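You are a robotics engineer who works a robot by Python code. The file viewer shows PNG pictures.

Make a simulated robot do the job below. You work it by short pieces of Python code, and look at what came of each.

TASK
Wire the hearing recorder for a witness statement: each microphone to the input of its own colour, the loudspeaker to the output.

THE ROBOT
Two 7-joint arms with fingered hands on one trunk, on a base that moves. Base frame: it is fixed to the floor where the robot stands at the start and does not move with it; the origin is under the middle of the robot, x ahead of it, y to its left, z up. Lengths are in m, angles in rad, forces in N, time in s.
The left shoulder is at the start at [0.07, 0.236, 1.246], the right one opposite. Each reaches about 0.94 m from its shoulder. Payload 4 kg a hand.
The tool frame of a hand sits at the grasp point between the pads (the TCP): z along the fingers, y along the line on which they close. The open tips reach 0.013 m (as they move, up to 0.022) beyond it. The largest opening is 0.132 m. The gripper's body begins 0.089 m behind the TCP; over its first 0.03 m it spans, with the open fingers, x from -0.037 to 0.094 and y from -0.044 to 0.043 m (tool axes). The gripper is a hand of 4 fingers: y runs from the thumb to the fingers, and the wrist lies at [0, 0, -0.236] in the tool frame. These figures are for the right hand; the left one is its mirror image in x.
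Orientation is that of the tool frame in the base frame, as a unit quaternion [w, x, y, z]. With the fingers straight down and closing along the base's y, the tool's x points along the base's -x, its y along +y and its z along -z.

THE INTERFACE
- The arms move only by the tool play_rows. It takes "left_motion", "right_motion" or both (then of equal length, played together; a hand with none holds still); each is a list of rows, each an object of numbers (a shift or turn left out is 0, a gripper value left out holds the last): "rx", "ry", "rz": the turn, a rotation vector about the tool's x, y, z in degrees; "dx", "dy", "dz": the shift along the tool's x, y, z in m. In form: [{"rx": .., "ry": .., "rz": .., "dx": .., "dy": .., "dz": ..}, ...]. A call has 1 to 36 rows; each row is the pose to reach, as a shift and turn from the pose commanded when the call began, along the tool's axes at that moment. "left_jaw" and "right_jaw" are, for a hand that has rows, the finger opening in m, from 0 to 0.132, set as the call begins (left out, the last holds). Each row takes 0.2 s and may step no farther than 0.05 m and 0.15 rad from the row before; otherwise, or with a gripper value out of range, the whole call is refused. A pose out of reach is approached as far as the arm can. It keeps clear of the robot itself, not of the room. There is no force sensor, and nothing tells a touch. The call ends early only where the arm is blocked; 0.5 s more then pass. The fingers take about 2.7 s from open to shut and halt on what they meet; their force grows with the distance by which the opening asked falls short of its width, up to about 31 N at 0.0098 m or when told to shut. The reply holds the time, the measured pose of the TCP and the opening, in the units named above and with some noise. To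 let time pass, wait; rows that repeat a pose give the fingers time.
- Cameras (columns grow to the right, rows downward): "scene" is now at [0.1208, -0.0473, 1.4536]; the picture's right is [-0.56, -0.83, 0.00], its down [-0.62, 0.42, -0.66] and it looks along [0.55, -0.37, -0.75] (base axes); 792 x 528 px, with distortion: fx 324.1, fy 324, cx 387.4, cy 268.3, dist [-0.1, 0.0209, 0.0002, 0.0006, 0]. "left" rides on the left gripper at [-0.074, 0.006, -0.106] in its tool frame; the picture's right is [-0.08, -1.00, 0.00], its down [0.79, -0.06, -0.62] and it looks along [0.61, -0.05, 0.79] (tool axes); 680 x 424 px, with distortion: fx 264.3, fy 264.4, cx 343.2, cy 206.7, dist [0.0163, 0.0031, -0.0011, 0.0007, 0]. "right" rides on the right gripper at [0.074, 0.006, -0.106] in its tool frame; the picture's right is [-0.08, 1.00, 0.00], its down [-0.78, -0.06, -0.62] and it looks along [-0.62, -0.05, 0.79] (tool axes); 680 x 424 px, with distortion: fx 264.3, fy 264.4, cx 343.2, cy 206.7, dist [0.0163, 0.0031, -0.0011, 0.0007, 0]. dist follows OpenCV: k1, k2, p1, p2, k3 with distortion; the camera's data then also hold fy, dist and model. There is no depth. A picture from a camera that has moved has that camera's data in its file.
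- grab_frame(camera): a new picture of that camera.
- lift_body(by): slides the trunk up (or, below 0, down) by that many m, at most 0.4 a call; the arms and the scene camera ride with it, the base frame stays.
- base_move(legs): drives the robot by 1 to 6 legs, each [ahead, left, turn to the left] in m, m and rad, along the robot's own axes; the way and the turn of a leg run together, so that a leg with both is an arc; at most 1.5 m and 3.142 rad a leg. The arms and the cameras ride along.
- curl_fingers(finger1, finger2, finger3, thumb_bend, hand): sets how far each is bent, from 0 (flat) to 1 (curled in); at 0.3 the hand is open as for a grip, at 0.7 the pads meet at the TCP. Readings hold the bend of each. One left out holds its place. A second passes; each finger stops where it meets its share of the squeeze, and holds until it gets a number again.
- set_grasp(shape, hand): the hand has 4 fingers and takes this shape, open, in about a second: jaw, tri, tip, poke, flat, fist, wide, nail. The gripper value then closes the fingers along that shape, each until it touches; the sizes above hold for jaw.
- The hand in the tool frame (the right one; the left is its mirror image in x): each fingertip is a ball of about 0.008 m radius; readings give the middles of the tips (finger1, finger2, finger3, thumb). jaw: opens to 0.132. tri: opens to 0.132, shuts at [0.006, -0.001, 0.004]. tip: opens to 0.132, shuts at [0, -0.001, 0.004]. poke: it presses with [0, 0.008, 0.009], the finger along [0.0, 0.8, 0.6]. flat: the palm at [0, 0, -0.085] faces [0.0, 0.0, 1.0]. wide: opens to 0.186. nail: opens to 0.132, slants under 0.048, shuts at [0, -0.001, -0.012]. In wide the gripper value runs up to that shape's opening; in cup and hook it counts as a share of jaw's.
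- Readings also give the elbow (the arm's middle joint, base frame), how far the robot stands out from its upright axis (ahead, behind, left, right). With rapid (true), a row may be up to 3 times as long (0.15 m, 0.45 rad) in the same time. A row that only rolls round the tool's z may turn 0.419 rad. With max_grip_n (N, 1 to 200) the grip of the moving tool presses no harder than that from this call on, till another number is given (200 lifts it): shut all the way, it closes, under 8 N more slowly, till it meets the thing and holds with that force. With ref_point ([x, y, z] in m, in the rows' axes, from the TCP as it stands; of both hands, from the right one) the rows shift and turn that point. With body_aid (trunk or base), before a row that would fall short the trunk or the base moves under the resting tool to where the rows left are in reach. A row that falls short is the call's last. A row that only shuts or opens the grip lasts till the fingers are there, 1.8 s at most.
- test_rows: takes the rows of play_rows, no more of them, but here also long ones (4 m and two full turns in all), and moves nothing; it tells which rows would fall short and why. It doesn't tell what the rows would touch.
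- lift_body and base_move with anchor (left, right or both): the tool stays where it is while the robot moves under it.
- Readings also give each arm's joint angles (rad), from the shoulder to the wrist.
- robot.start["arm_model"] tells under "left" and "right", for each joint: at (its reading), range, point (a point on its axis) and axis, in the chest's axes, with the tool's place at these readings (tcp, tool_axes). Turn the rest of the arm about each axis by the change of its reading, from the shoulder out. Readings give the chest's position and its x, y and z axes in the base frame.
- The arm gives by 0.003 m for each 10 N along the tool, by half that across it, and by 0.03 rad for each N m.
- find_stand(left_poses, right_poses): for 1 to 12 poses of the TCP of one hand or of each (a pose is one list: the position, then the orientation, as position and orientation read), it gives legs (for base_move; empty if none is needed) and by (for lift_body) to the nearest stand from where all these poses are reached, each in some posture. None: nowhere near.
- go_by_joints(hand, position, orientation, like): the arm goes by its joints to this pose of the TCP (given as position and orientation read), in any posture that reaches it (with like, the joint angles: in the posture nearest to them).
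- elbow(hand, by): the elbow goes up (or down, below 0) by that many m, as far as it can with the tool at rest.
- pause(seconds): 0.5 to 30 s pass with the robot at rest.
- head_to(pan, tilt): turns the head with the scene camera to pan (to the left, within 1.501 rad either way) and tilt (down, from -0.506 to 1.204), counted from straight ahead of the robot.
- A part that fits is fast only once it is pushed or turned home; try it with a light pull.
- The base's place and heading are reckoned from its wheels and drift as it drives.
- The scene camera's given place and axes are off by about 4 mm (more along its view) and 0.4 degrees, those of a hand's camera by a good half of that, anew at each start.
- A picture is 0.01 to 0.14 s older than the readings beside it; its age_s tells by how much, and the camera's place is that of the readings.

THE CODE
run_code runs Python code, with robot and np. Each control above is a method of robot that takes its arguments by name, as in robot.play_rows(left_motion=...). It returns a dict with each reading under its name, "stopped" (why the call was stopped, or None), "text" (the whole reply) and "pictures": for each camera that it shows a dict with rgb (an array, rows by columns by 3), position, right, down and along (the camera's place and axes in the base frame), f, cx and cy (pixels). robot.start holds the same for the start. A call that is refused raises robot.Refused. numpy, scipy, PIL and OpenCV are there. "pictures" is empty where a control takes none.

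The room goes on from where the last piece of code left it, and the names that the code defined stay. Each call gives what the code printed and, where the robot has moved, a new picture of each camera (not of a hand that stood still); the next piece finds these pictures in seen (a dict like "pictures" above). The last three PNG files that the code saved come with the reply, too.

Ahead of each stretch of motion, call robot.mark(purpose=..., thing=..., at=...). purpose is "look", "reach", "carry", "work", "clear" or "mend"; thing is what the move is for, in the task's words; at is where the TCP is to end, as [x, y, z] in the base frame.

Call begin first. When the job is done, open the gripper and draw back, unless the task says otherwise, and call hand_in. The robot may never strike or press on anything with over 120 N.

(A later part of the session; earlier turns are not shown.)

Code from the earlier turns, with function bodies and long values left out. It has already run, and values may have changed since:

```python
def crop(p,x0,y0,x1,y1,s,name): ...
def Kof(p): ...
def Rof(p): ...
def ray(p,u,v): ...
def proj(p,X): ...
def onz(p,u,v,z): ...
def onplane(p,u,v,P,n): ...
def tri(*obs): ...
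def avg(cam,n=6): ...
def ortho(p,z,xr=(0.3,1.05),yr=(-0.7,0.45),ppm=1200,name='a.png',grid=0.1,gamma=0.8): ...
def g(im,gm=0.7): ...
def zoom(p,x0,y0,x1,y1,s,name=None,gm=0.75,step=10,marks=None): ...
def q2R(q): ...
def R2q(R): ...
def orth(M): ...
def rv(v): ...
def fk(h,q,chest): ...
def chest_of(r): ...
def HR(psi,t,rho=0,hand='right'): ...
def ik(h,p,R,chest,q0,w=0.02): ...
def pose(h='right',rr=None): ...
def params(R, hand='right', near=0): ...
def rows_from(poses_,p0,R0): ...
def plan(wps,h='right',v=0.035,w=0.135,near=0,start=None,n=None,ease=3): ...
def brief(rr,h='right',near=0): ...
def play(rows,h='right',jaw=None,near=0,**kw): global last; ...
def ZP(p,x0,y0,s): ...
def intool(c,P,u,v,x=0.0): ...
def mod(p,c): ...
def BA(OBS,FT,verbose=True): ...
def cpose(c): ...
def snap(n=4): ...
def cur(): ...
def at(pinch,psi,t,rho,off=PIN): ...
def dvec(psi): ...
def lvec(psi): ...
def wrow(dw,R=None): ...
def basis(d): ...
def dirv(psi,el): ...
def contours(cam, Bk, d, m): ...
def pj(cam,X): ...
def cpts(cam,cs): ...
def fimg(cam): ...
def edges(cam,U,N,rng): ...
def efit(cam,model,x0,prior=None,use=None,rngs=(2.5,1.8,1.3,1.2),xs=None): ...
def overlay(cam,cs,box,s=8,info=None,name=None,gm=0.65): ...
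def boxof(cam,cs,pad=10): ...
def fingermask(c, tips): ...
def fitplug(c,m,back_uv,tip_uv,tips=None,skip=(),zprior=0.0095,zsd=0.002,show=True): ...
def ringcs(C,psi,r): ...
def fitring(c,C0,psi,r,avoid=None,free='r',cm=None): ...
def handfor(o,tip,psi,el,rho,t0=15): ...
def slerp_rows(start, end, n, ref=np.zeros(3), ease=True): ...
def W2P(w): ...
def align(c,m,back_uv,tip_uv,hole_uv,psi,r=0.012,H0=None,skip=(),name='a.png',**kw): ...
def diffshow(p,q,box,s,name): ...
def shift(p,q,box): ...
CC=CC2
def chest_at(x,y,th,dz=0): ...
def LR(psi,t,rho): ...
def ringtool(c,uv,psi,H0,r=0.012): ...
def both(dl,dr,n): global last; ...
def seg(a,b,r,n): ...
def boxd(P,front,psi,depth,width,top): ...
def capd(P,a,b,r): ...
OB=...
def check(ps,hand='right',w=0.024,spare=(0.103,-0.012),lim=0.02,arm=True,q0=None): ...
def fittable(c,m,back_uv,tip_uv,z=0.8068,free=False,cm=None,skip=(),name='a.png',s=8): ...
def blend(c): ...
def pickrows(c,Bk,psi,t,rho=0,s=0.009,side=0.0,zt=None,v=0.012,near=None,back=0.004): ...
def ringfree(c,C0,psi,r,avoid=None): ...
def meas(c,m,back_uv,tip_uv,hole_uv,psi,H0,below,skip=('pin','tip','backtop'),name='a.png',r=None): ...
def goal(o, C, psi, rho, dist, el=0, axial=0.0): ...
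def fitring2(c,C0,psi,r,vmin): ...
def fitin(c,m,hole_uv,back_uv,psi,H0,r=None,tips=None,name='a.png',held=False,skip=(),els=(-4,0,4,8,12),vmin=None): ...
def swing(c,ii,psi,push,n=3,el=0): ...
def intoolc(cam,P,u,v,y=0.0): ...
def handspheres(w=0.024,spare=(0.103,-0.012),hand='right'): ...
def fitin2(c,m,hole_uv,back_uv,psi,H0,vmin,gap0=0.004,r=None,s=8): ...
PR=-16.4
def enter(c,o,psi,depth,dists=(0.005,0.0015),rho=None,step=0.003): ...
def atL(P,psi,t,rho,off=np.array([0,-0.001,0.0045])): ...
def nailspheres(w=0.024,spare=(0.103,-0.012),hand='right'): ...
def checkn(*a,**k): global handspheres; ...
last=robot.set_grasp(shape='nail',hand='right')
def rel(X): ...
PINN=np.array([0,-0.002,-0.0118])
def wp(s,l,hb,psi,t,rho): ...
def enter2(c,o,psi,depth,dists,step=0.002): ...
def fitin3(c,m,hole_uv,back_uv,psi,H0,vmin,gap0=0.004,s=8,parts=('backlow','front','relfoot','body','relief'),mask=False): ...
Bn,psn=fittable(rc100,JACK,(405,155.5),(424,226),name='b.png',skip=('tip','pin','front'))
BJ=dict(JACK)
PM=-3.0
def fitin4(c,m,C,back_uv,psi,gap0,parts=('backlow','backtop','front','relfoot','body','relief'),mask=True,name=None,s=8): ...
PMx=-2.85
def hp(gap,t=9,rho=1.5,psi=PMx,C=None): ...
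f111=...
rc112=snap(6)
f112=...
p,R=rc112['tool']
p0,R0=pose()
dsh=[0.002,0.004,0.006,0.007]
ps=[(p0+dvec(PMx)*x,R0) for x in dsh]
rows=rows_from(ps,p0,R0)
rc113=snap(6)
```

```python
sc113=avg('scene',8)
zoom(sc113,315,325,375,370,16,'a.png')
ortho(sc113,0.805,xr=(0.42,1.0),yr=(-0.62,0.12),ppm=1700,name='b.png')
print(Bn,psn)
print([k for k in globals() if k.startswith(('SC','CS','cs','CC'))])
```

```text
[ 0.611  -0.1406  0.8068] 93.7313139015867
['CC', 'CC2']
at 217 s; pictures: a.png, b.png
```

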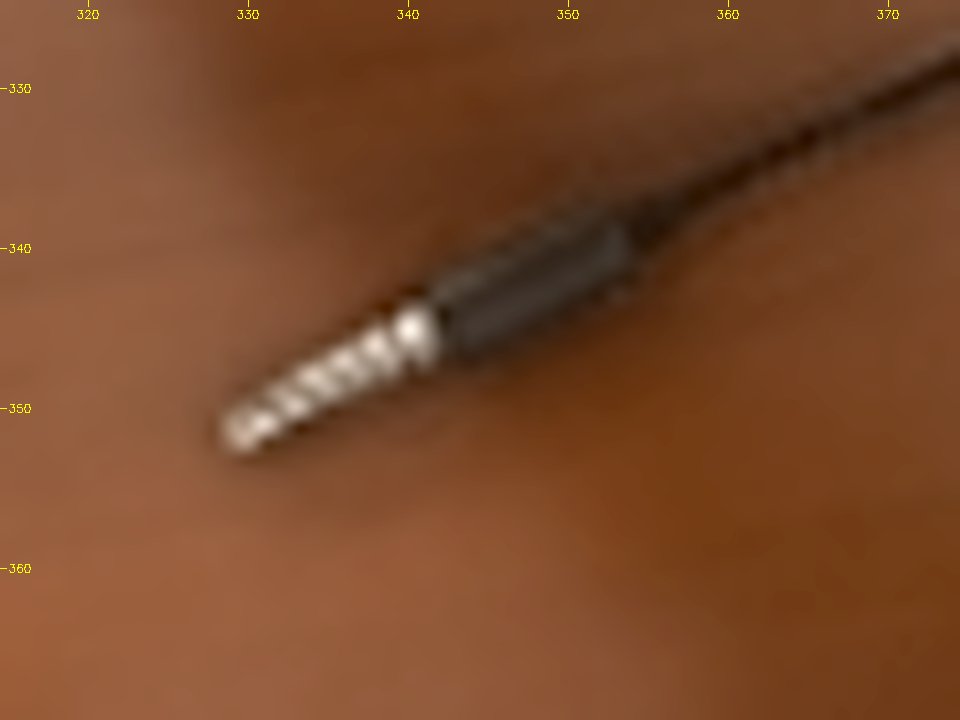

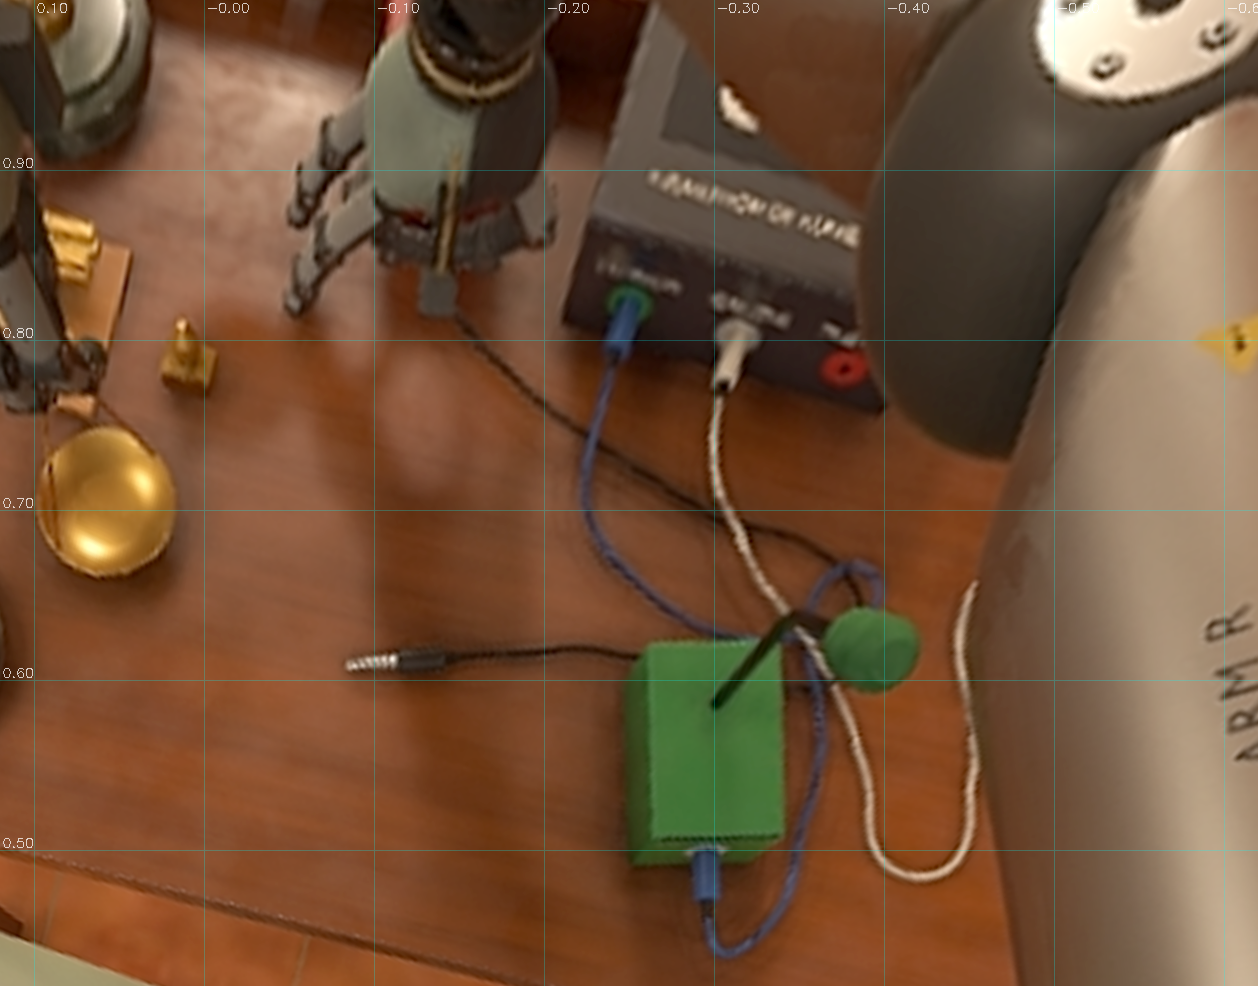

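```python
OB['rmic']=lambda P:boxd(P,(0.869,-0.1335),-5.5,0.107,0.072,0.854)
OB['rneck']=lambda P:np.minimum(np.minimum(capd(P,[0.948,-0.142,0.85],[0.948,-0.142,0.955],0.004),capd(P,[0.948,-0.142,0.955],[0.915,-0.139,1.0],0.004)),capd(P,[0.912,-0.138,1.003],[0.893,-0.136,1.03],0.016))
OB['bfar']=lambda P:capd(P,np.array([0.860,-0.1325,0.832]),np.array([0.845,-0.131,0.832]),0.0065)
b_=onz(sc113,353.5,339.6,0.8075);t_=onz(sc113,329.8,351.4,0.805);print(b_,t_,np.degrees(np.arctan2(*(t_-b_)[1::-1])))
pc=np.array([0.8387,-0.1361,0.8180]);Rc=HR(PMx,9,1.5)
pm=np.array([0.8342,-0.1302,0.8142])
un=(pm-dvec(PMx)*0.001,Rc)
Bk,psb=Bn.copy(),psn
w0=list(un[0]+np.array([-0.008,0,0.025]))+[PMx,9,1.5]
w1=[0.775,-0.128,0.872,10,7,1.5]
w2=[0.68,-0.128,0.872,62,4,1]
w3=wp(0.0075,0,0.028,psb,3,1)
print(np.round(w3,4))
r2,ps2=plan([w0,w1,w2,w3],start=un,v=0.03,w=0.13,ease=3)
ps=[un,un]+ps2
for q,Rq in ps: print(q.round(4),params(Rq,near=45).round(1))
checkn(ps2,w=0.024,spare=(0.103,-0.012),lim=0.03)
rows=rows_from(ps,pc,Rc)
r=robot.test_rows(right_motion=rows);print(r['text'][:400])
```

```text
[ 0.6109 -0.1407  0.8075] [ 0.6087 -0.0858  0.805 ] 92.3240132940514
[ 0.6083 -0.1326  0.8269 93.7313  3.      1.    ]
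[ 0.8332 -0.1302  0.8142] [-2.9  9.   1.5]
[ 0.8332 -0.1302  0.8142] [-2.9  9.   1.5]
[ 0.8319 -0.1302  0.8213] [-2.9  9.   1.5]
[ 0.8274 -0.1302  0.8349] [-2.9  9.   1.5]
[ 0.8142 -0.1297  0.8516] [-1.2  8.7  1.5]
[ 0.7906 -0.1285  0.8672] [5.  7.7 1.5]
[ 0.7697 -0.128   0.872 ] [12.   6.8  1.5]
[ 0.7533 -0.128   0.872 ] [19.1  6.2  1.5]
[ 0.7398 -0.128   0.872 ] [26.2  5.7  1.4]
[ 0.7279 -0.128   0.872 ] [33.3  5.3  1.3]
[ 0.7168 -0.128   0.872 ] [40.4  4.9  1.2]
[ 0.7057 -0.128   0.872 ] [47.5  4.6  1.1]
[ 0.6939 -0.128   0.872 ] [54.6  4.3  1. ]
[ 0.6806 -0.128   0.872 ] [61.7  4.   1. ]
[ 0.6657 -0.1283  0.8689] [68.8  3.7  1. ]
[ 0.65   -0.1292  0.8603] [75.9  3.5  1. ]
[ 0.6337 -0.1305  0.848 ] [83.1  3.3  1. ]
[ 0.6211 -0.1315  0.8376] [88.4  3.1  1. ]
[ 0.6126 -0.1323  0.8305] [92.  3.  1.]
[ 0.6083 -0.1326  0.8269] [93.7  3.   1. ]
  near: [('finger', 'bfar', 8.2, 0), ('thumb', 'rec', 10.4, 1), ('thumb', 'bfar', 11.4, 0), ('spare', 'table', 21.7, 0), ('thumb', 'bnear', 21.8, 17), ('thumb', 'table', 22.3, 0), ('finger', 'bnear', 22.7, 17), ('thumb', 'rmic', 24.2, 0), ('finger', 'table', 24.3, 0)]
every row is in reach
right fingertips at the last pose, as now bent (base frame): [[0.535, -0.162, 0.822], [0.606, -0.135, 0.838], [0.53, -0.116, 0.825], [0.619, -0.134, 0.842]]
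at 217 s; pictures: scene
```

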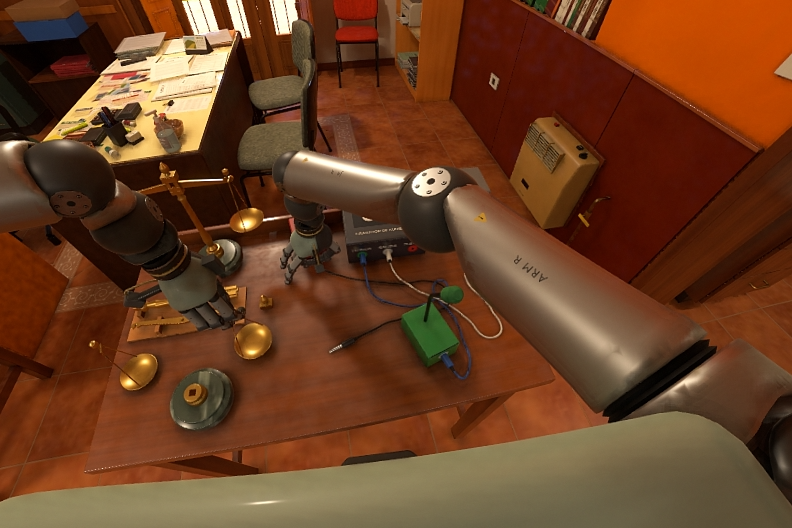

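```python
robot.mark(purpose='reach',thing='other plug of the black lead',at=[float(x) for x in ps[-1][0]])
rows=rows_from([un]*3+ps2,pc,Rc)
play(rows,jaw=0.023,near=90)
print('err',(pose()[0]-ps2[-1][0])*1000)
rc114=snap(6);print(rc114['tool'][0])
cm=mod(rc114,CC);uv=pj(cm,np.array([Bk,Bk+dvec(psb)*0.055]));print(uv)
zoom(rc114,290,120,400,260,7,'a.png',marks=uv)
sc114=avg('scene',6)
zoom(sc114,260,130,480,300,7,'b.png')
```

```text
t 221.5 stopped None right [ 0.6104 -0.1347  0.8269] [93.8  3.4  1.1] w 0.024 q [1.677, 0.079, -2.037, 1.763, -1.051, 0.054, -0.302] elbow [0.5178, -0.3842, 1.2681] chest [0.2031, -0.0286, 1.2451]
  tips [[0.0231, 0.1028, -0.0121], [-0.0002, 0.0199, -0.0109], [-0.0228, 0.1019, -0.0111], [-0.0001, -0.0214, -0.0126]] [0.0, 0.69, 0.01, 0.52]
  > right joints allow a turn about the tool's z of: [3.316, -2.967]
err [ 2.0993 -2.0876 -0.0419]
[ 0.6075 -0.1348  0.8262]
[[333.6102 158.8905]
 [342.0842 229.9721]]
at 222 s; pictures: scene, right, a.png, b.png
```

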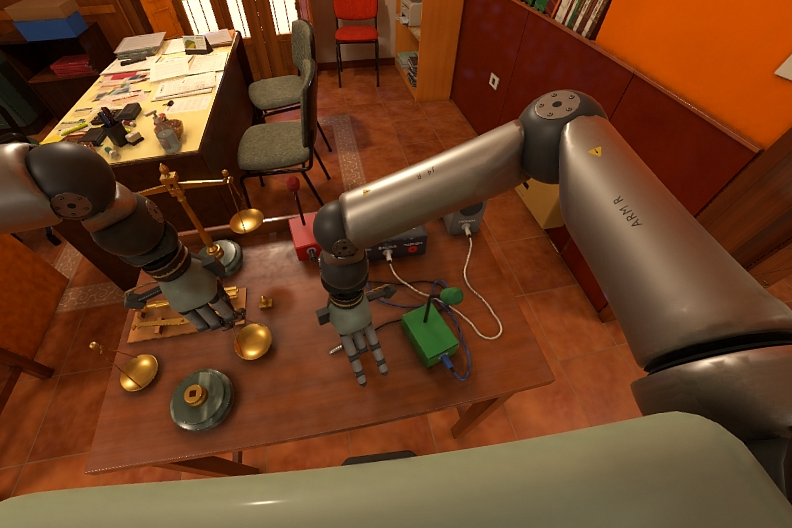

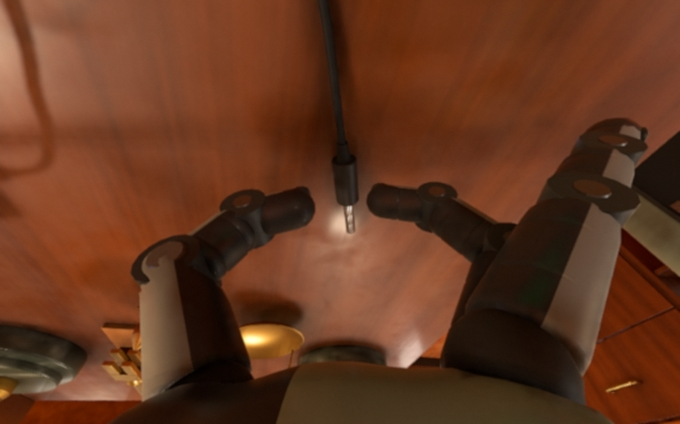

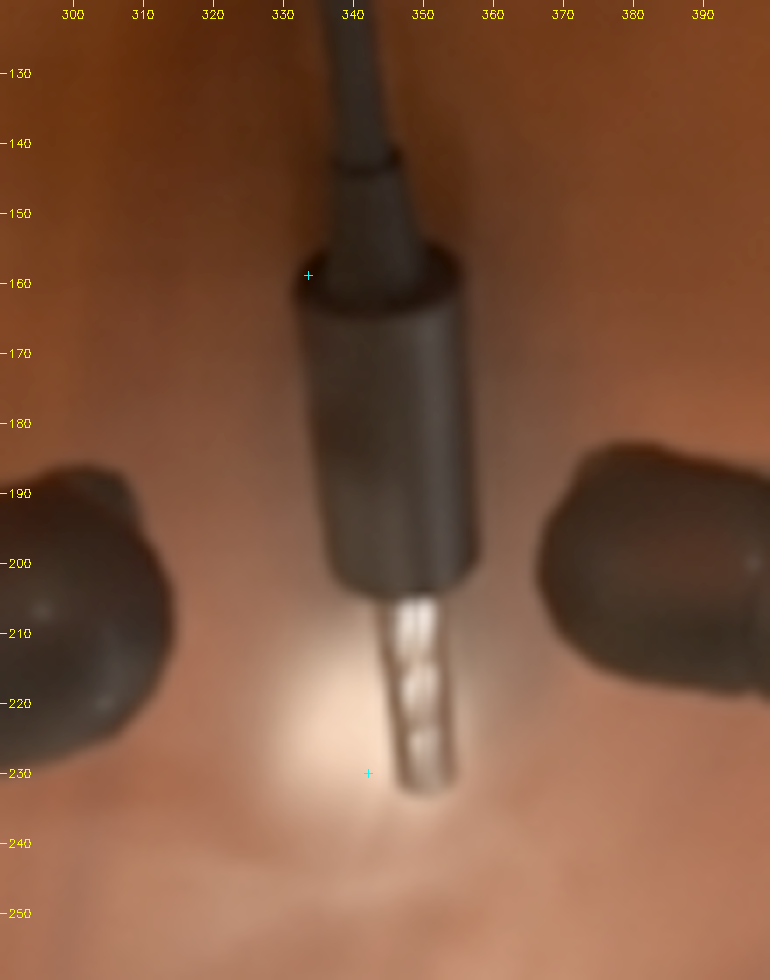

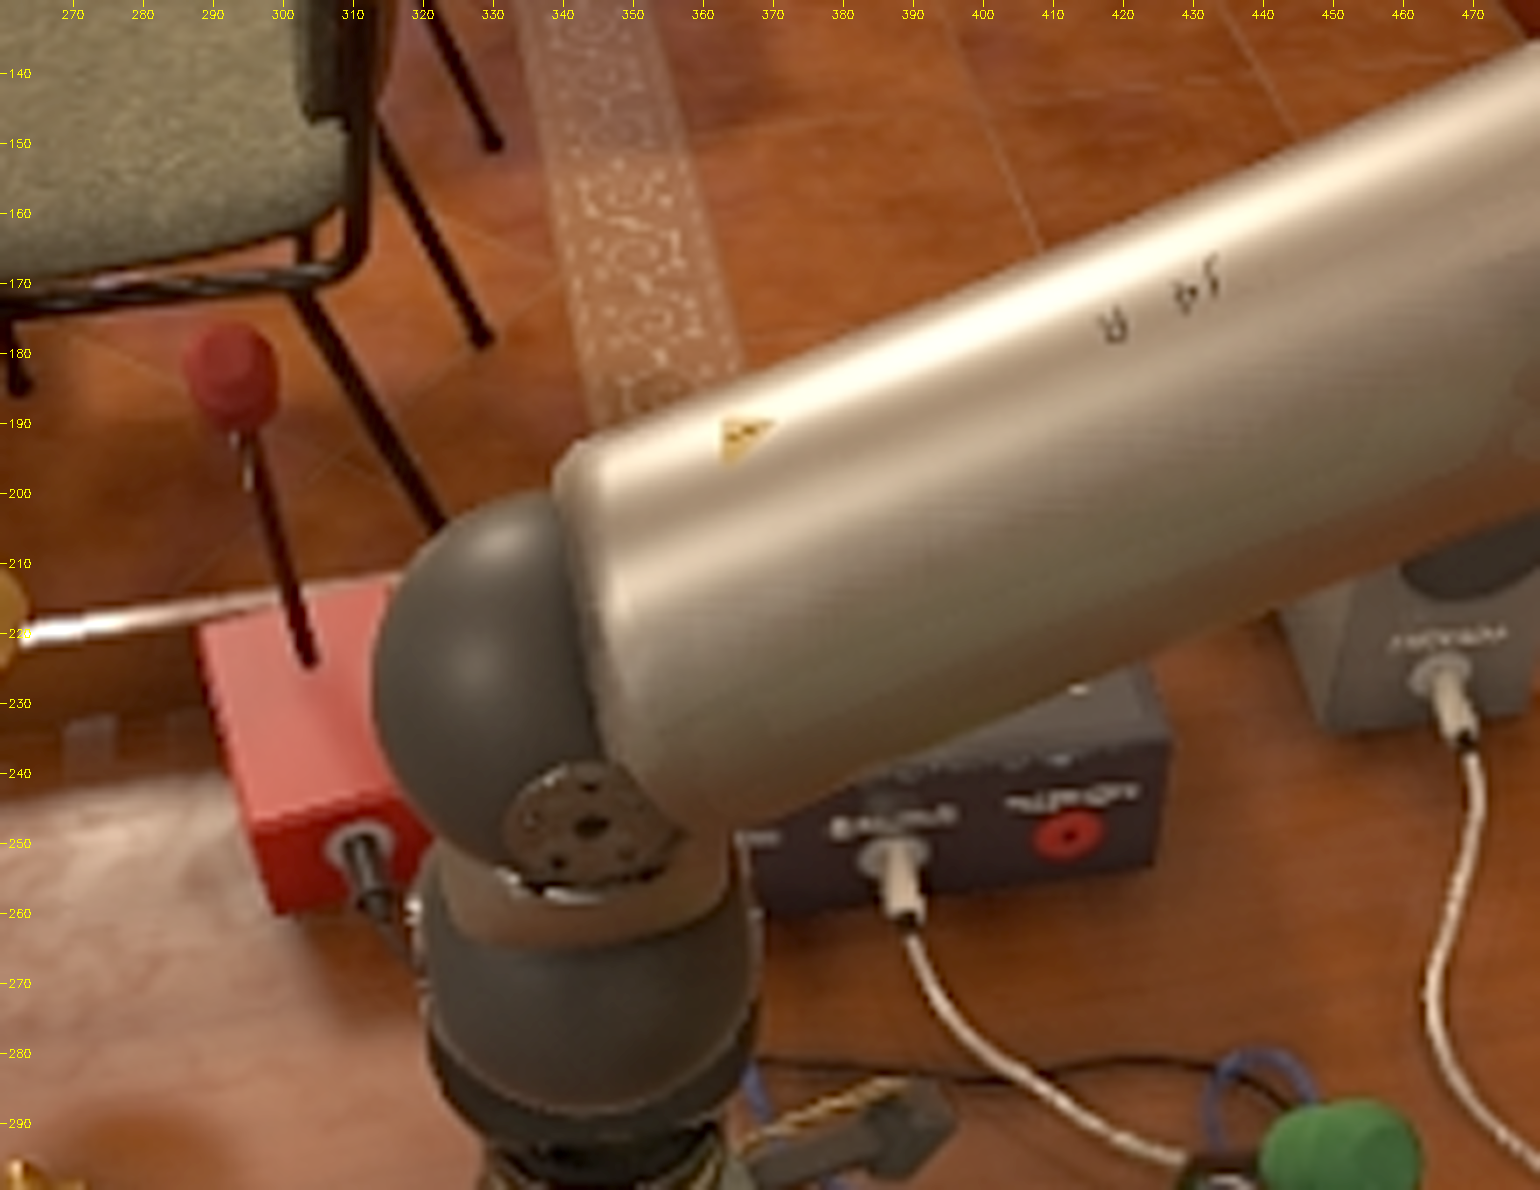

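```python
Bk,psb=fittable(rc114,BJ,(343.5,159),(350.5,229.5),z=0.8075,free=True,name='b.png')
Bk,psb=fittable(rc114,BJ,(343.5,159),(350.5,229.5),z=0.8075)
p,R=rc114['tool'];print(p,params(R,near=90),R.T@(Bk-p)*1000)
```

```text
dims [ 6.5409 27.4326  2.981  29.5647  3.7979  2.5917  9.9729]
back [ 0.6058 -0.141 ] heading 94.1
back [ 0.6059 -0.1412] heading 94.1
[ 0.6075 -0.1348  0.8262] [93.7361  3.4647  1.2197] [ 7.3428  1.6408 18.3375]
at 222 s; pictures: b.png, a.png
```

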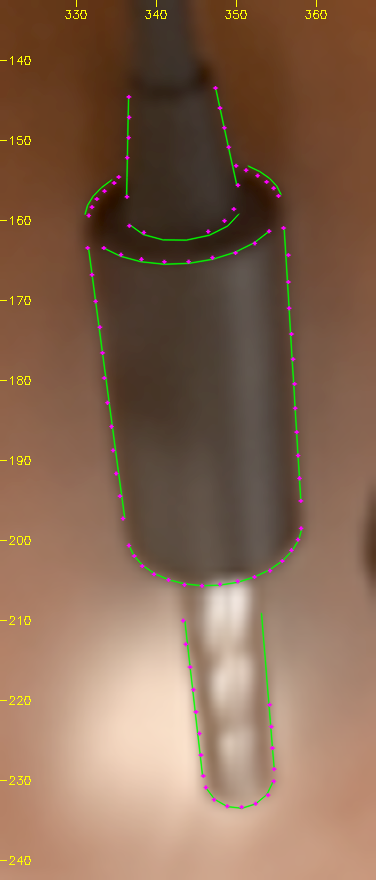

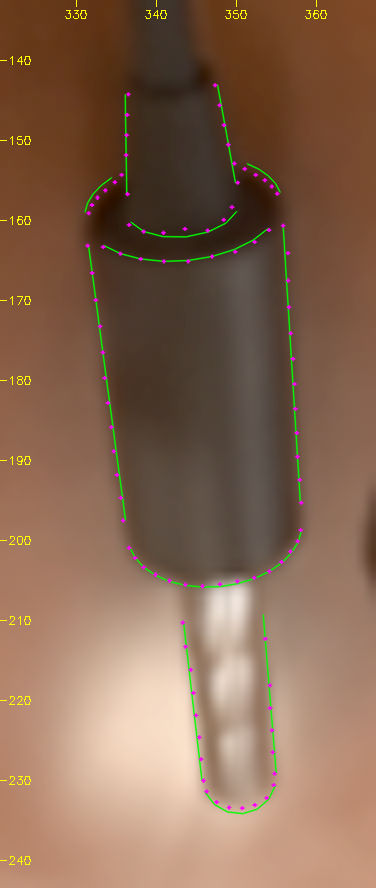

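```python
w1=wp(0.008,0,0.010,psb,3,1);w2=wp(0.008,0,-0.0006,psb,3,1)
rows,ps=plan([w1,w2],start=rc114['tool'],near=90,v=0.009,w=0.05,ease=2)
for q,Rq in ps: print(q.round(4),params(Rq,near=90).round(1))
checkn(ps,w=0.023,spare=(0.103,-0.012),lim=0.012)
robot.mark(purpose='reach',thing='other plug of the black lead',at=[float(x) for x in ps[-1][0]])
play(rows,near=90)
rc115=snap(4);print(rc115['tool'][0],ps[-1][0])
cm=mod(rc115,CC);uv=pj(cm,np.array([Bk,Bk+dvec(psb)*0.0547]));print(uv)
zoom(rc115,290,150,400,280,7,'a.png',marks=uv)
```

```text
[ 0.6066 -0.1344  0.824 ] [93.8  3.4  1.2]
[ 0.605  -0.1336  0.8196] [94.   3.2  1.1]
[ 0.6033 -0.1329  0.8127] [94.1  3.   1. ]
[ 0.603  -0.1327  0.8055] [94.1  3.   1. ]
[ 0.603  -0.1327  0.8007] [94.1  3.   1. ]
[ 0.603  -0.1327  0.7983] [94.1  3.   1. ]
  near: [('thumb', 'bnear', -0.9, 5), ('thumb', 'table', -0.3, 5), ('spare', 'table', 0.4, 5), ('finger', 'table', 1.3, 5), ('finger', 'bnear', 9.4, 5)]
t 223.0 stopped None right [ 0.6047 -0.1316  0.7984] [94.2  3.2  0.9] w 0.024 q [1.625, 0.058, -2.068, 1.737, -1.026, 0.005, -0.316] elbow [0.5178, -0.3829, 1.2486] chest [0.2031, -0.0285, 1.2451]
  tips [[0.0231, 0.1028, -0.0121], [-0.0002, 0.0199, -0.0109], [-0.0228, 0.1019, -0.0111], [-0.0001, -0.0214, -0.0126]] [0.0, 0.69, 0.01, 0.52]
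  > right joints allow a turn about the tool's z of: [3.491, -2.967]
[ 0.6022 -0.1317  0.7993] [ 0.603  -0.1327  0.7983]
[[332.841  184.4422]
 [342.7875 260.1529]]
at 223 s; pictures: scene, right, a.png
```

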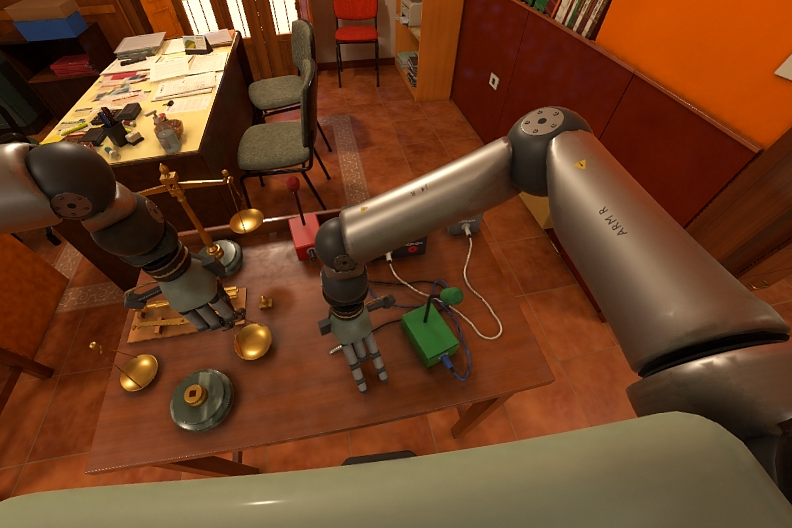

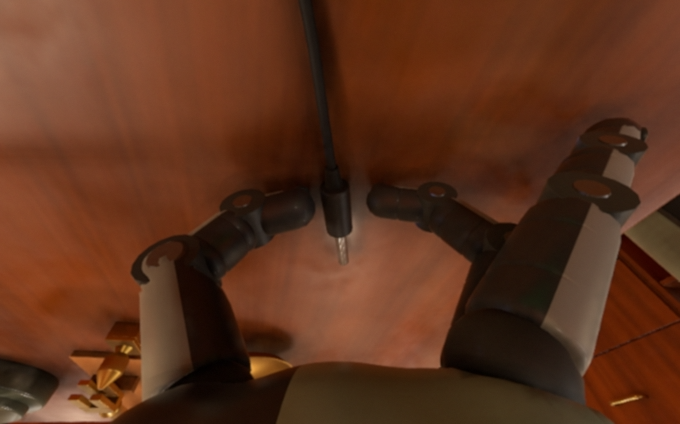

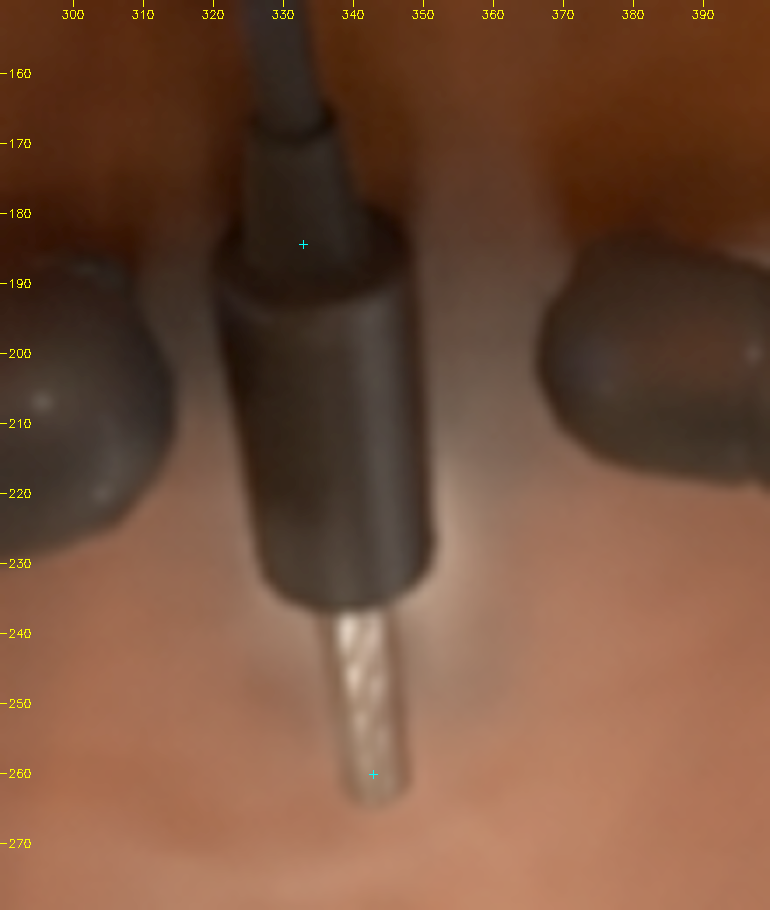

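```python
play([wrow([0,0,-0.0012])]*2,jaw=0.0,max_grip_n=5,near=90)
rc116=snap(4);print(rc116['tool'][0])
print('shift of far things',shift(rc115,rc116,(60,320,135,400)),shift(rc115,rc116,(20,20,250,150)))
zoom(rc116,290,150,400,280,7,'a.png')
```

```text
t 224.6 stopped None right [ 0.6048 -0.1322  0.7974] [94.2  2.8  1.7] w 0.0093 q [1.623, 0.047, -2.07, 1.719, -1.035, 0.017, -0.321] elbow [0.523, -0.3732, 1.2509] chest [0.2026, -0.0284, 1.2452]
  tips [[0.0228, 0.097, -0.0076], [0.0005, 0.0118, -0.0114], [-0.0225, 0.0946, -0.0051], [0.0, -0.0155, -0.0136]] [0.07, 0.73, 0.09, 0.56]
  > right joints allow a turn about the tool's z of: [3.491, -2.967]
[ 0.6036 -0.1318  0.7968]
shift of far things [-3.72  6.94] [0.1  0.05]
at 225 s; pictures: scene, right, a.png
```

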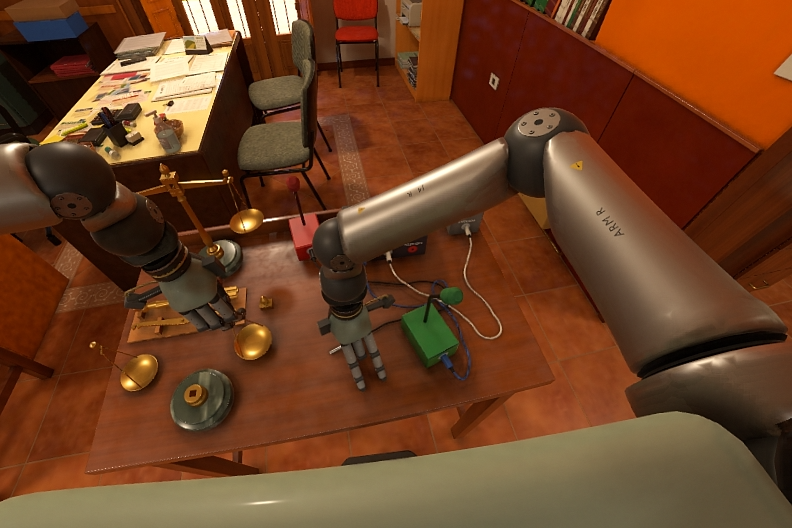

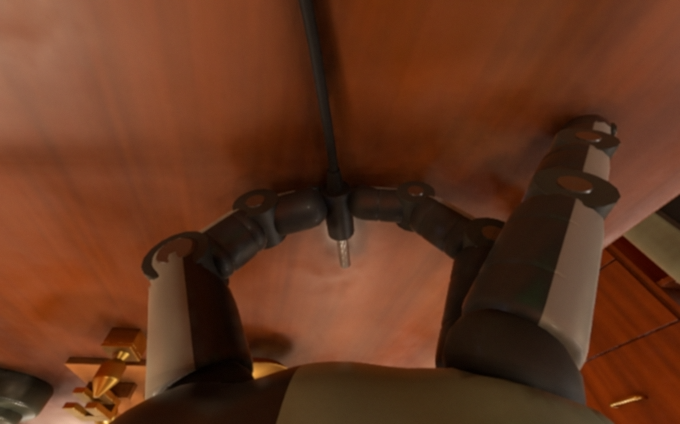

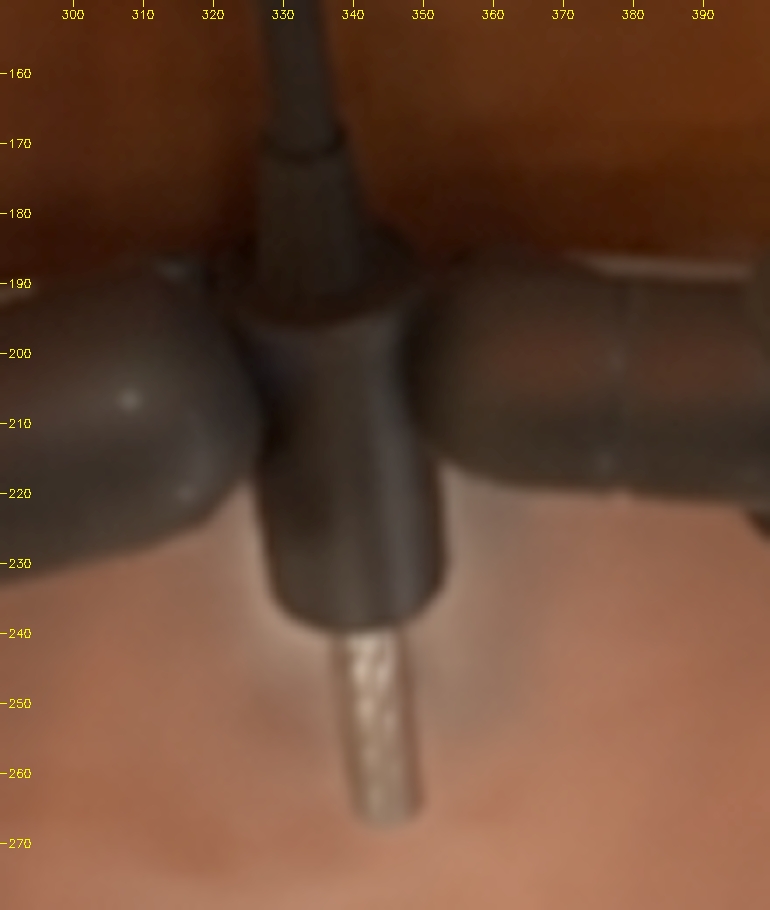

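```python
p0,R0=pose()
robot.mark(purpose='carry',thing='black lead plug to the red input',at=[float(x) for x in p0+[0,0,0.026]])
play([wrow([0,0,z]) for z in (0.0012,0.003,0.007,0.013,0.020,0.026)],near=90)
rc117=snap(6);print(rc117['tool'][0])
zoom(rc117,290,150,400,280,7,'a.png')
```

```text
t 226.9 stopped None right [ 0.6036 -0.1328  0.8227] [94.2  2.8  1. ] w 0.0087 q [1.665, 0.07, -2.037, 1.773, -1.059, 0.03, -0.293] elbow [0.5184, -0.3847, 1.2671] chest [0.2019, -0.0282, 1.2459]
  tips [[0.0231, 0.0919, -0.0023], [0.0005, 0.0118, -0.0114], [-0.0227, 0.0919, -0.0024], [0.0, -0.0155, -0.0136]] [0.12, 0.73, 0.12, 0.56]
  > right joints allow a turn about the tool's z of: [3.316, -2.967]
[ 0.6031 -0.1328  0.8239]
at 227 s; pictures: scene, right, a.png
```

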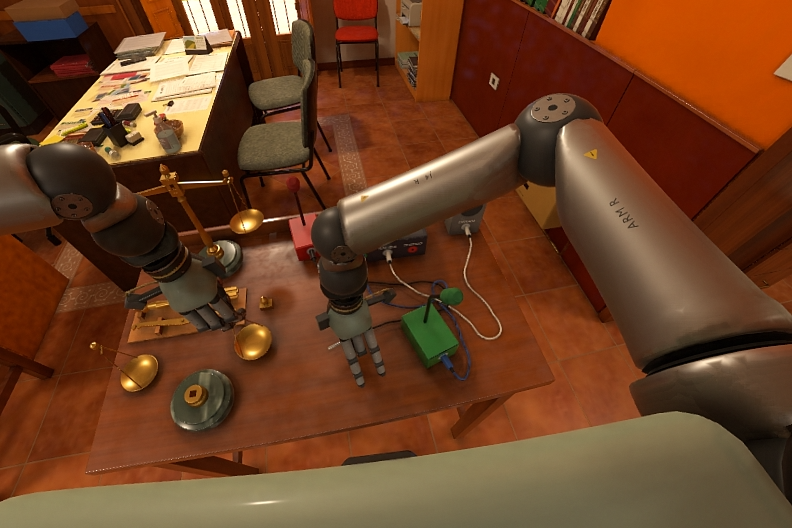

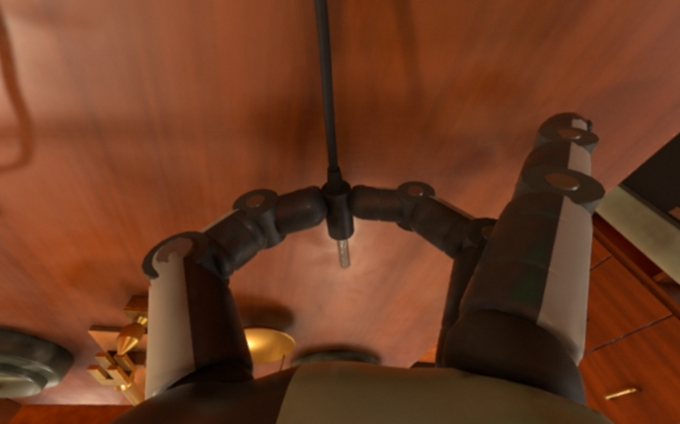

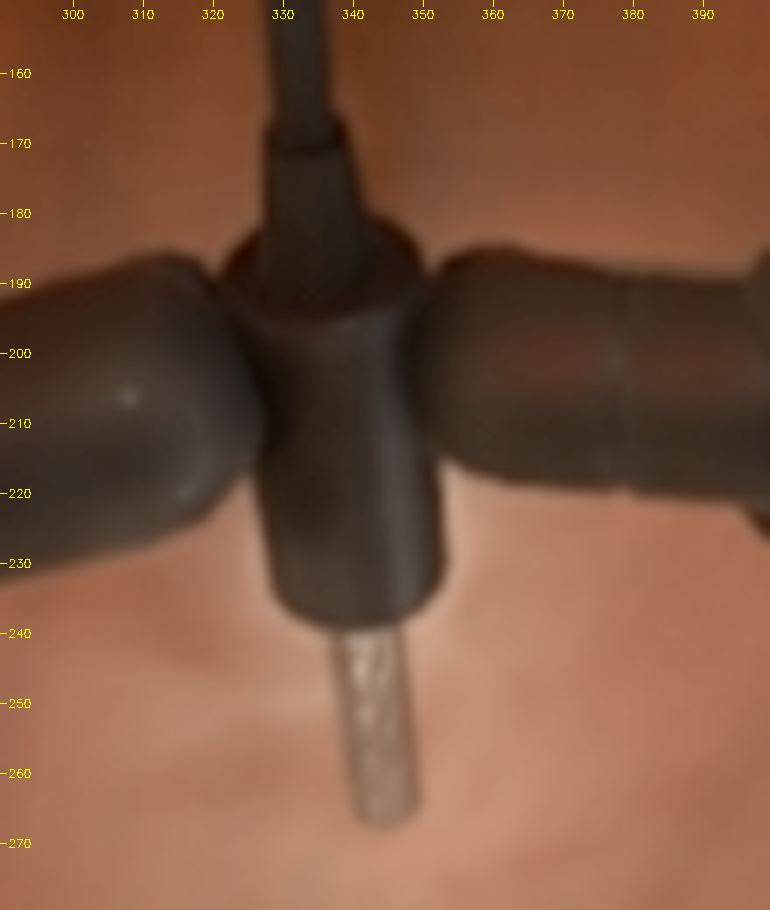

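```python
o117=fitplug(rc117,BJ,(335,187.3),(344.7,262.8),zprior=0.0045+0.0035,zsd=0.001)
cm=mod(rc117,CC)
overlay(cm,o117['cs'],boxof(cm,o117['cs'],12),7,o117['info'],'a.png')
HRd=np.array([0.7612,-0.3635,0.8312])
# leads, from the scene picture
sc117=avg('scene',6)
def lead(c,uvz): return np.array([onz(c,u,v,z) for u,v,z in uvz])
WL=lead(sc113,[(389.5,262,0.831),(391,268,0.829),(395,275,0.82),(402,282,0.81),(412,288,0.806),(424,293,0.807)])
BL=lead(sc113,[(364,268,0.831),(365,277,0.826),(367,288,0.815),(372,297,0.807),(384,303,0.805),(400,307,0.805)])
print(WL.round(3),BL.round(3))
def polyd(P,L,r): return np.min([capd(P,L[i],L[i+1],r) for i in range(len(L)-1)],0)
OB['wlead']=lambda P:polyd(P,WL,0.003);OB['blead']=lambda P:polyd(P,BL,0.003)
OB.pop('bnear',None)
for rho in (1,10,16,22):
    print('rho',rho)
    for nm,dist,w,sp,t,yaw in (('pre',0.065,0.0087,(0.09,-0.002),3,0),('16mm',0.036,0.0087,(0.083,0.002),3,0),('open',0.036,0.022,(0.103,-0.012),3,0),('flush',0.0335,0.002,(0.077,0.0035),4,4)):
        w_=at(HRd-dvec(PR)*dist+[0,0,0.002 if nm!='flush' else 0],PR+yaw,t,rho,PINN);print(' ',nm,end='')
        checkn([(np.array(w_[:3]),HR(*w_[3:]))],w=w,spare=sp,lim=0.012)
```

```text
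init [ 8.0288 -1.9785 -9.3699] [0.2 2.8] | fit [ 6.7449 -1.9753 -7.606 ] [0. 2.] sd [0.25 0.05 0.35] [0.07 0.25] below,along [5.1128 6.3241]
 tip [ 0.6014 -0.0821  0.832 ] heading 94.3 elev 0.9
[[ 0.749 -0.294  0.831]
 [ 0.733 -0.29   0.829]
 [ 0.716 -0.292  0.82 ]
 [ 0.697 -0.301  0.81 ]
 [ 0.674 -0.316  0.806]
 [ 0.648 -0.334  0.807]] [[ 0.76  -0.231  0.831]
 [ 0.738 -0.224  0.826]
 [ 0.714 -0.218  0.815]
 [ 0.691 -0.22   0.807]
 [ 0.666 -0.239  0.805]
 [ 0.64  -0.267  0.805]]
rho 1
  pre  near: [('spare', 'wplug', 9.8, 0), ('spare', 'wlead', 9.9, 0)]
  16mm  near: [('spare', 'wplug', -0.3, 0), ('spare', 'rec', 5.3, 0), ('spare', 'wlead', 6.6, 0), ('spare', 'table', 9.2, 0)]
  open  near: [('spare', 'rec', 6.1, 0), ('spare', 'gplug', 7.6, 0), ('spare', 'blead', 10.7, 0)]
  flush  near: [('spare', 'wplug', -4.2, 0), ('spare', 'wlead', 1.1, 0), ('spare', 'table', 5.2, 0), ('spare', 'rec', 8.1, 0)]
rho 10
  pre  near: []
  16mm  near: [('spare', 'wplug', 4.7, 0), ('spare', 'rec', 5.3, 0), ('spare', 'wlead', 10.9, 0)]
  open  near: [('spare', 'rec', 6.1, 0)]
  flush  near: [('spare', 'wplug', -0.5, 0), ('spare', 'wlead', 5.6, 0), ('spare', 'rec', 8.2, 0)]
rho 16
  pre  near: []
  16mm  near: [('spare', 'rec', 5.3, 0), ('spare', 'wplug', 10.2, 0)]
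  open  near: [('spare', 'rec', 6.1, 0)]
  flush  near: [('spare', 'wplug', 4.4, 0), ('spare', 'rec', 8.1, 0), ('spare', 'wlead', 9.6, 0)]
rho 22
  pre  near: []
  16mm  near: [('spare', 'rec', 5.3, 0)]
  open  near: [('spare', 'rec', 6.1, 0)]
  flush  near: [('spare', 'rec', 8.0, 0), ('spare', 'wplug', 8.3, 0)]
at 227 s; pictures: a.png
```

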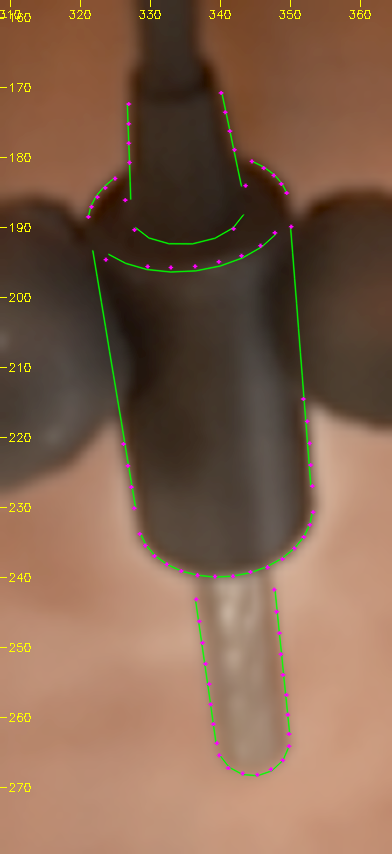

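```python
o117['C']=HRd
wE,v=goal(o117,HRd,PR,21,0.024,el=0)
print(np.round(wE,4),v)
W=[[0.625,-0.135,0.848,80,3,2],[0.672,-0.185,0.858,42,3,8],[0.68,-0.27,0.858,4,3,16],[0.682,-0.325,0.850,-13,3,20],wE]
rows,ps=plan(W,start=rc117['tool'],near=90,v=0.022,w=0.115,ease=3)
for q,Rq in ps: print(q.round(4),params(Rq,near=45).round(1),(q+Rq@o117['tipt']).round(3))
checkn(ps,w=0.0087,spare=(0.088,0.0),lim=0.025)
r=robot.test_rows(right_motion=rows);print(r['text'][:300])
```

```text
[  0.6974  -0.3442   0.8392 -16.4395   1.9417  21.    ] [ 0.8033 -0.0637 -0.5921]
[ 0.6057 -0.1329  0.8273] [92.6  2.9  1.1] [ 0.605 -0.082  0.835]
[ 0.6109 -0.1332  0.8343] [89.4  2.9  1.3] [ 0.614 -0.083  0.842]
[ 0.6185 -0.134   0.8433] [84.5  3.   1.6] [ 0.626 -0.084  0.852]
[ 0.6279 -0.1357  0.849 ] [77.9  3.   2.2] [ 0.641 -0.087  0.857]
[ 0.6377 -0.1402  0.8519] [71.4  3.   3. ] [ 0.656 -0.093  0.86 ]
[ 0.6476 -0.1477  0.8543] [64.9  3.   3.9] [ 0.671 -0.103  0.862]
[ 0.6569 -0.1572  0.8561] [58.5  3.   5. ] [ 0.686 -0.115  0.864]
[ 0.6647 -0.1679  0.8573] [52.   3.   6.2] [ 0.698 -0.13   0.865]
[ 0.6702 -0.179   0.8579] [45.6  3.   7.4] [ 0.708 -0.145  0.866]
[ 0.673  -0.1899  0.858 ] [39.1  3.   8.5] [ 0.714 -0.16   0.866]
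[ 0.6749 -0.202   0.858 ] [32.7  3.   9.8] [ 0.719 -0.177  0.866]
[ 0.6764 -0.2153  0.858 ] [26.3  3.  11.1] [ 0.723 -0.196  0.866]
[ 0.6776 -0.2298  0.858 ] [19.8  3.  12.5] [ 0.726 -0.216  0.866]
[ 0.6786 -0.2453  0.858 ] [13.4  3.  13.9] [ 0.729 -0.237  0.866]
[ 0.6796 -0.2618  0.858 ] [ 7.   3.  15.3] [ 0.73  -0.26   0.865]
[ 0.6804 -0.2793  0.8576] [ 0.6  3.  16.8] [ 0.731 -0.283  0.865]
[ 0.6808 -0.2986  0.8554] [-5.7  3.  18.2] [ 0.731 -0.308  0.863]
[ 0.6816 -0.3198  0.8513] [-11.8   3.   19.7] [ 0.73  -0.335  0.858]
[ 0.6865 -0.3341  0.8461] [-14.8   2.7  20.5] [ 0.734 -0.352  0.853]
[ 0.6937 -0.341   0.8416] [-16.    2.2  20.9] [ 0.741 -0.359  0.848]
[ 0.6974 -0.3442  0.8392] [-16.4   1.9  21. ] [ 0.745 -0.363  0.845]
  near: [('camera', 'gneck', 13.2, 14), ('spare', 'table', 17.3, 0)]
every row is in reach
right fingertips at the last pose, as now bent (base frame): [[0.701, -0.255, 0.873], [0.701, -0.337, 0.853], [0.745, -0.269, 0.875], [0.694, -0.362, 0.845]]
at 227 s; pictures: scene
```

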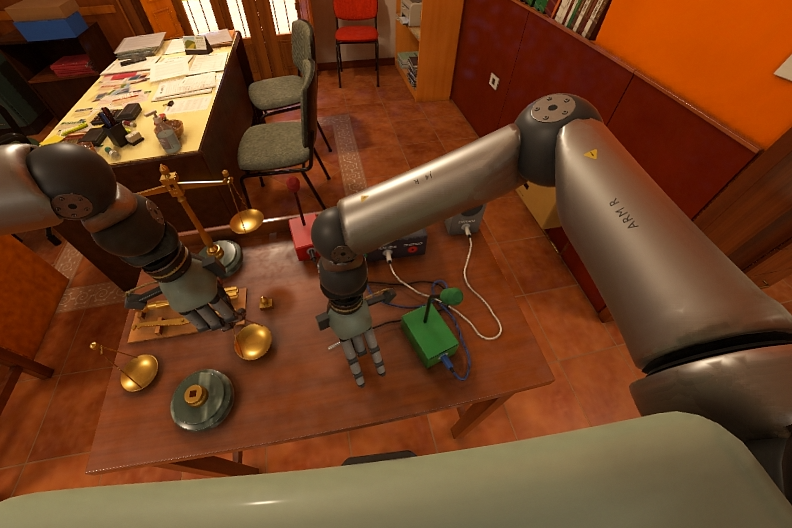

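```python
W=[[0.627,-0.135,0.848,80,3,2],[0.680,-0.185,0.858,42,3,8],[0.693,-0.27,0.858,4,3,16],[0.691,-0.325,0.850,-13,3,20],wE]
rows,ps=plan(W,start=rc117['tool'],near=90,v=0.022,w=0.115,ease=3)
m_=checkn(ps,w=0.0087,spare=(0.088,0.0),lim=0.03)
robot.mark(purpose='carry',thing='black lead plug to the red input',at=[float(x) for x in ps[-1][0]])
play(rows)
rc118=snap(6);print(rc118['tool'][0],ps[-1][0])
cm=mod(rc118,CC);p,R=rc118['tool']
uv=pj(cm,np.array([p+R@o117['y'][:3],p+R@(o117['tipt']-o117['dt']*0.0031),HRd]));print(uv)
zoom(rc118,290,160,400,300,7,'a.png',marks=uv)
```

```text
near: [('spare', 'table', 17.3, 0), ('camera', 'gneck', 25.8, 15), ('thumb', 'table', 28.8, 0)]
t 231.5 stopped None right [ 0.7    -0.3428  0.8388] [-16.1   2.2  21. ] w 0.0086 q [1.478, 0.672, -1.765, 1.531, -1.023, 0.161, 0.829] elbow [0.3987, -0.5512, 1.2106] chest [0.2035, -0.0289, 1.2414]
  tips [[0.0231, 0.0919, -0.0023], [0.0005, 0.0118, -0.0114], [-0.0227, 0.0919, -0.0024], [0.0, -0.0155, -0.0136]] [0.12, 0.73, 0.12, 0.56]
  > right joints allow a turn about the tool's z of: [2.269, -4.189]
[ 0.6992 -0.3416  0.8401] [ 0.6974 -0.3442  0.8392]
[[335.3892 187.457 ]
 [344.6184 262.9273]
 [339.3452 262.4745]]
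at 232 s; pictures: scene, right, a.png
```

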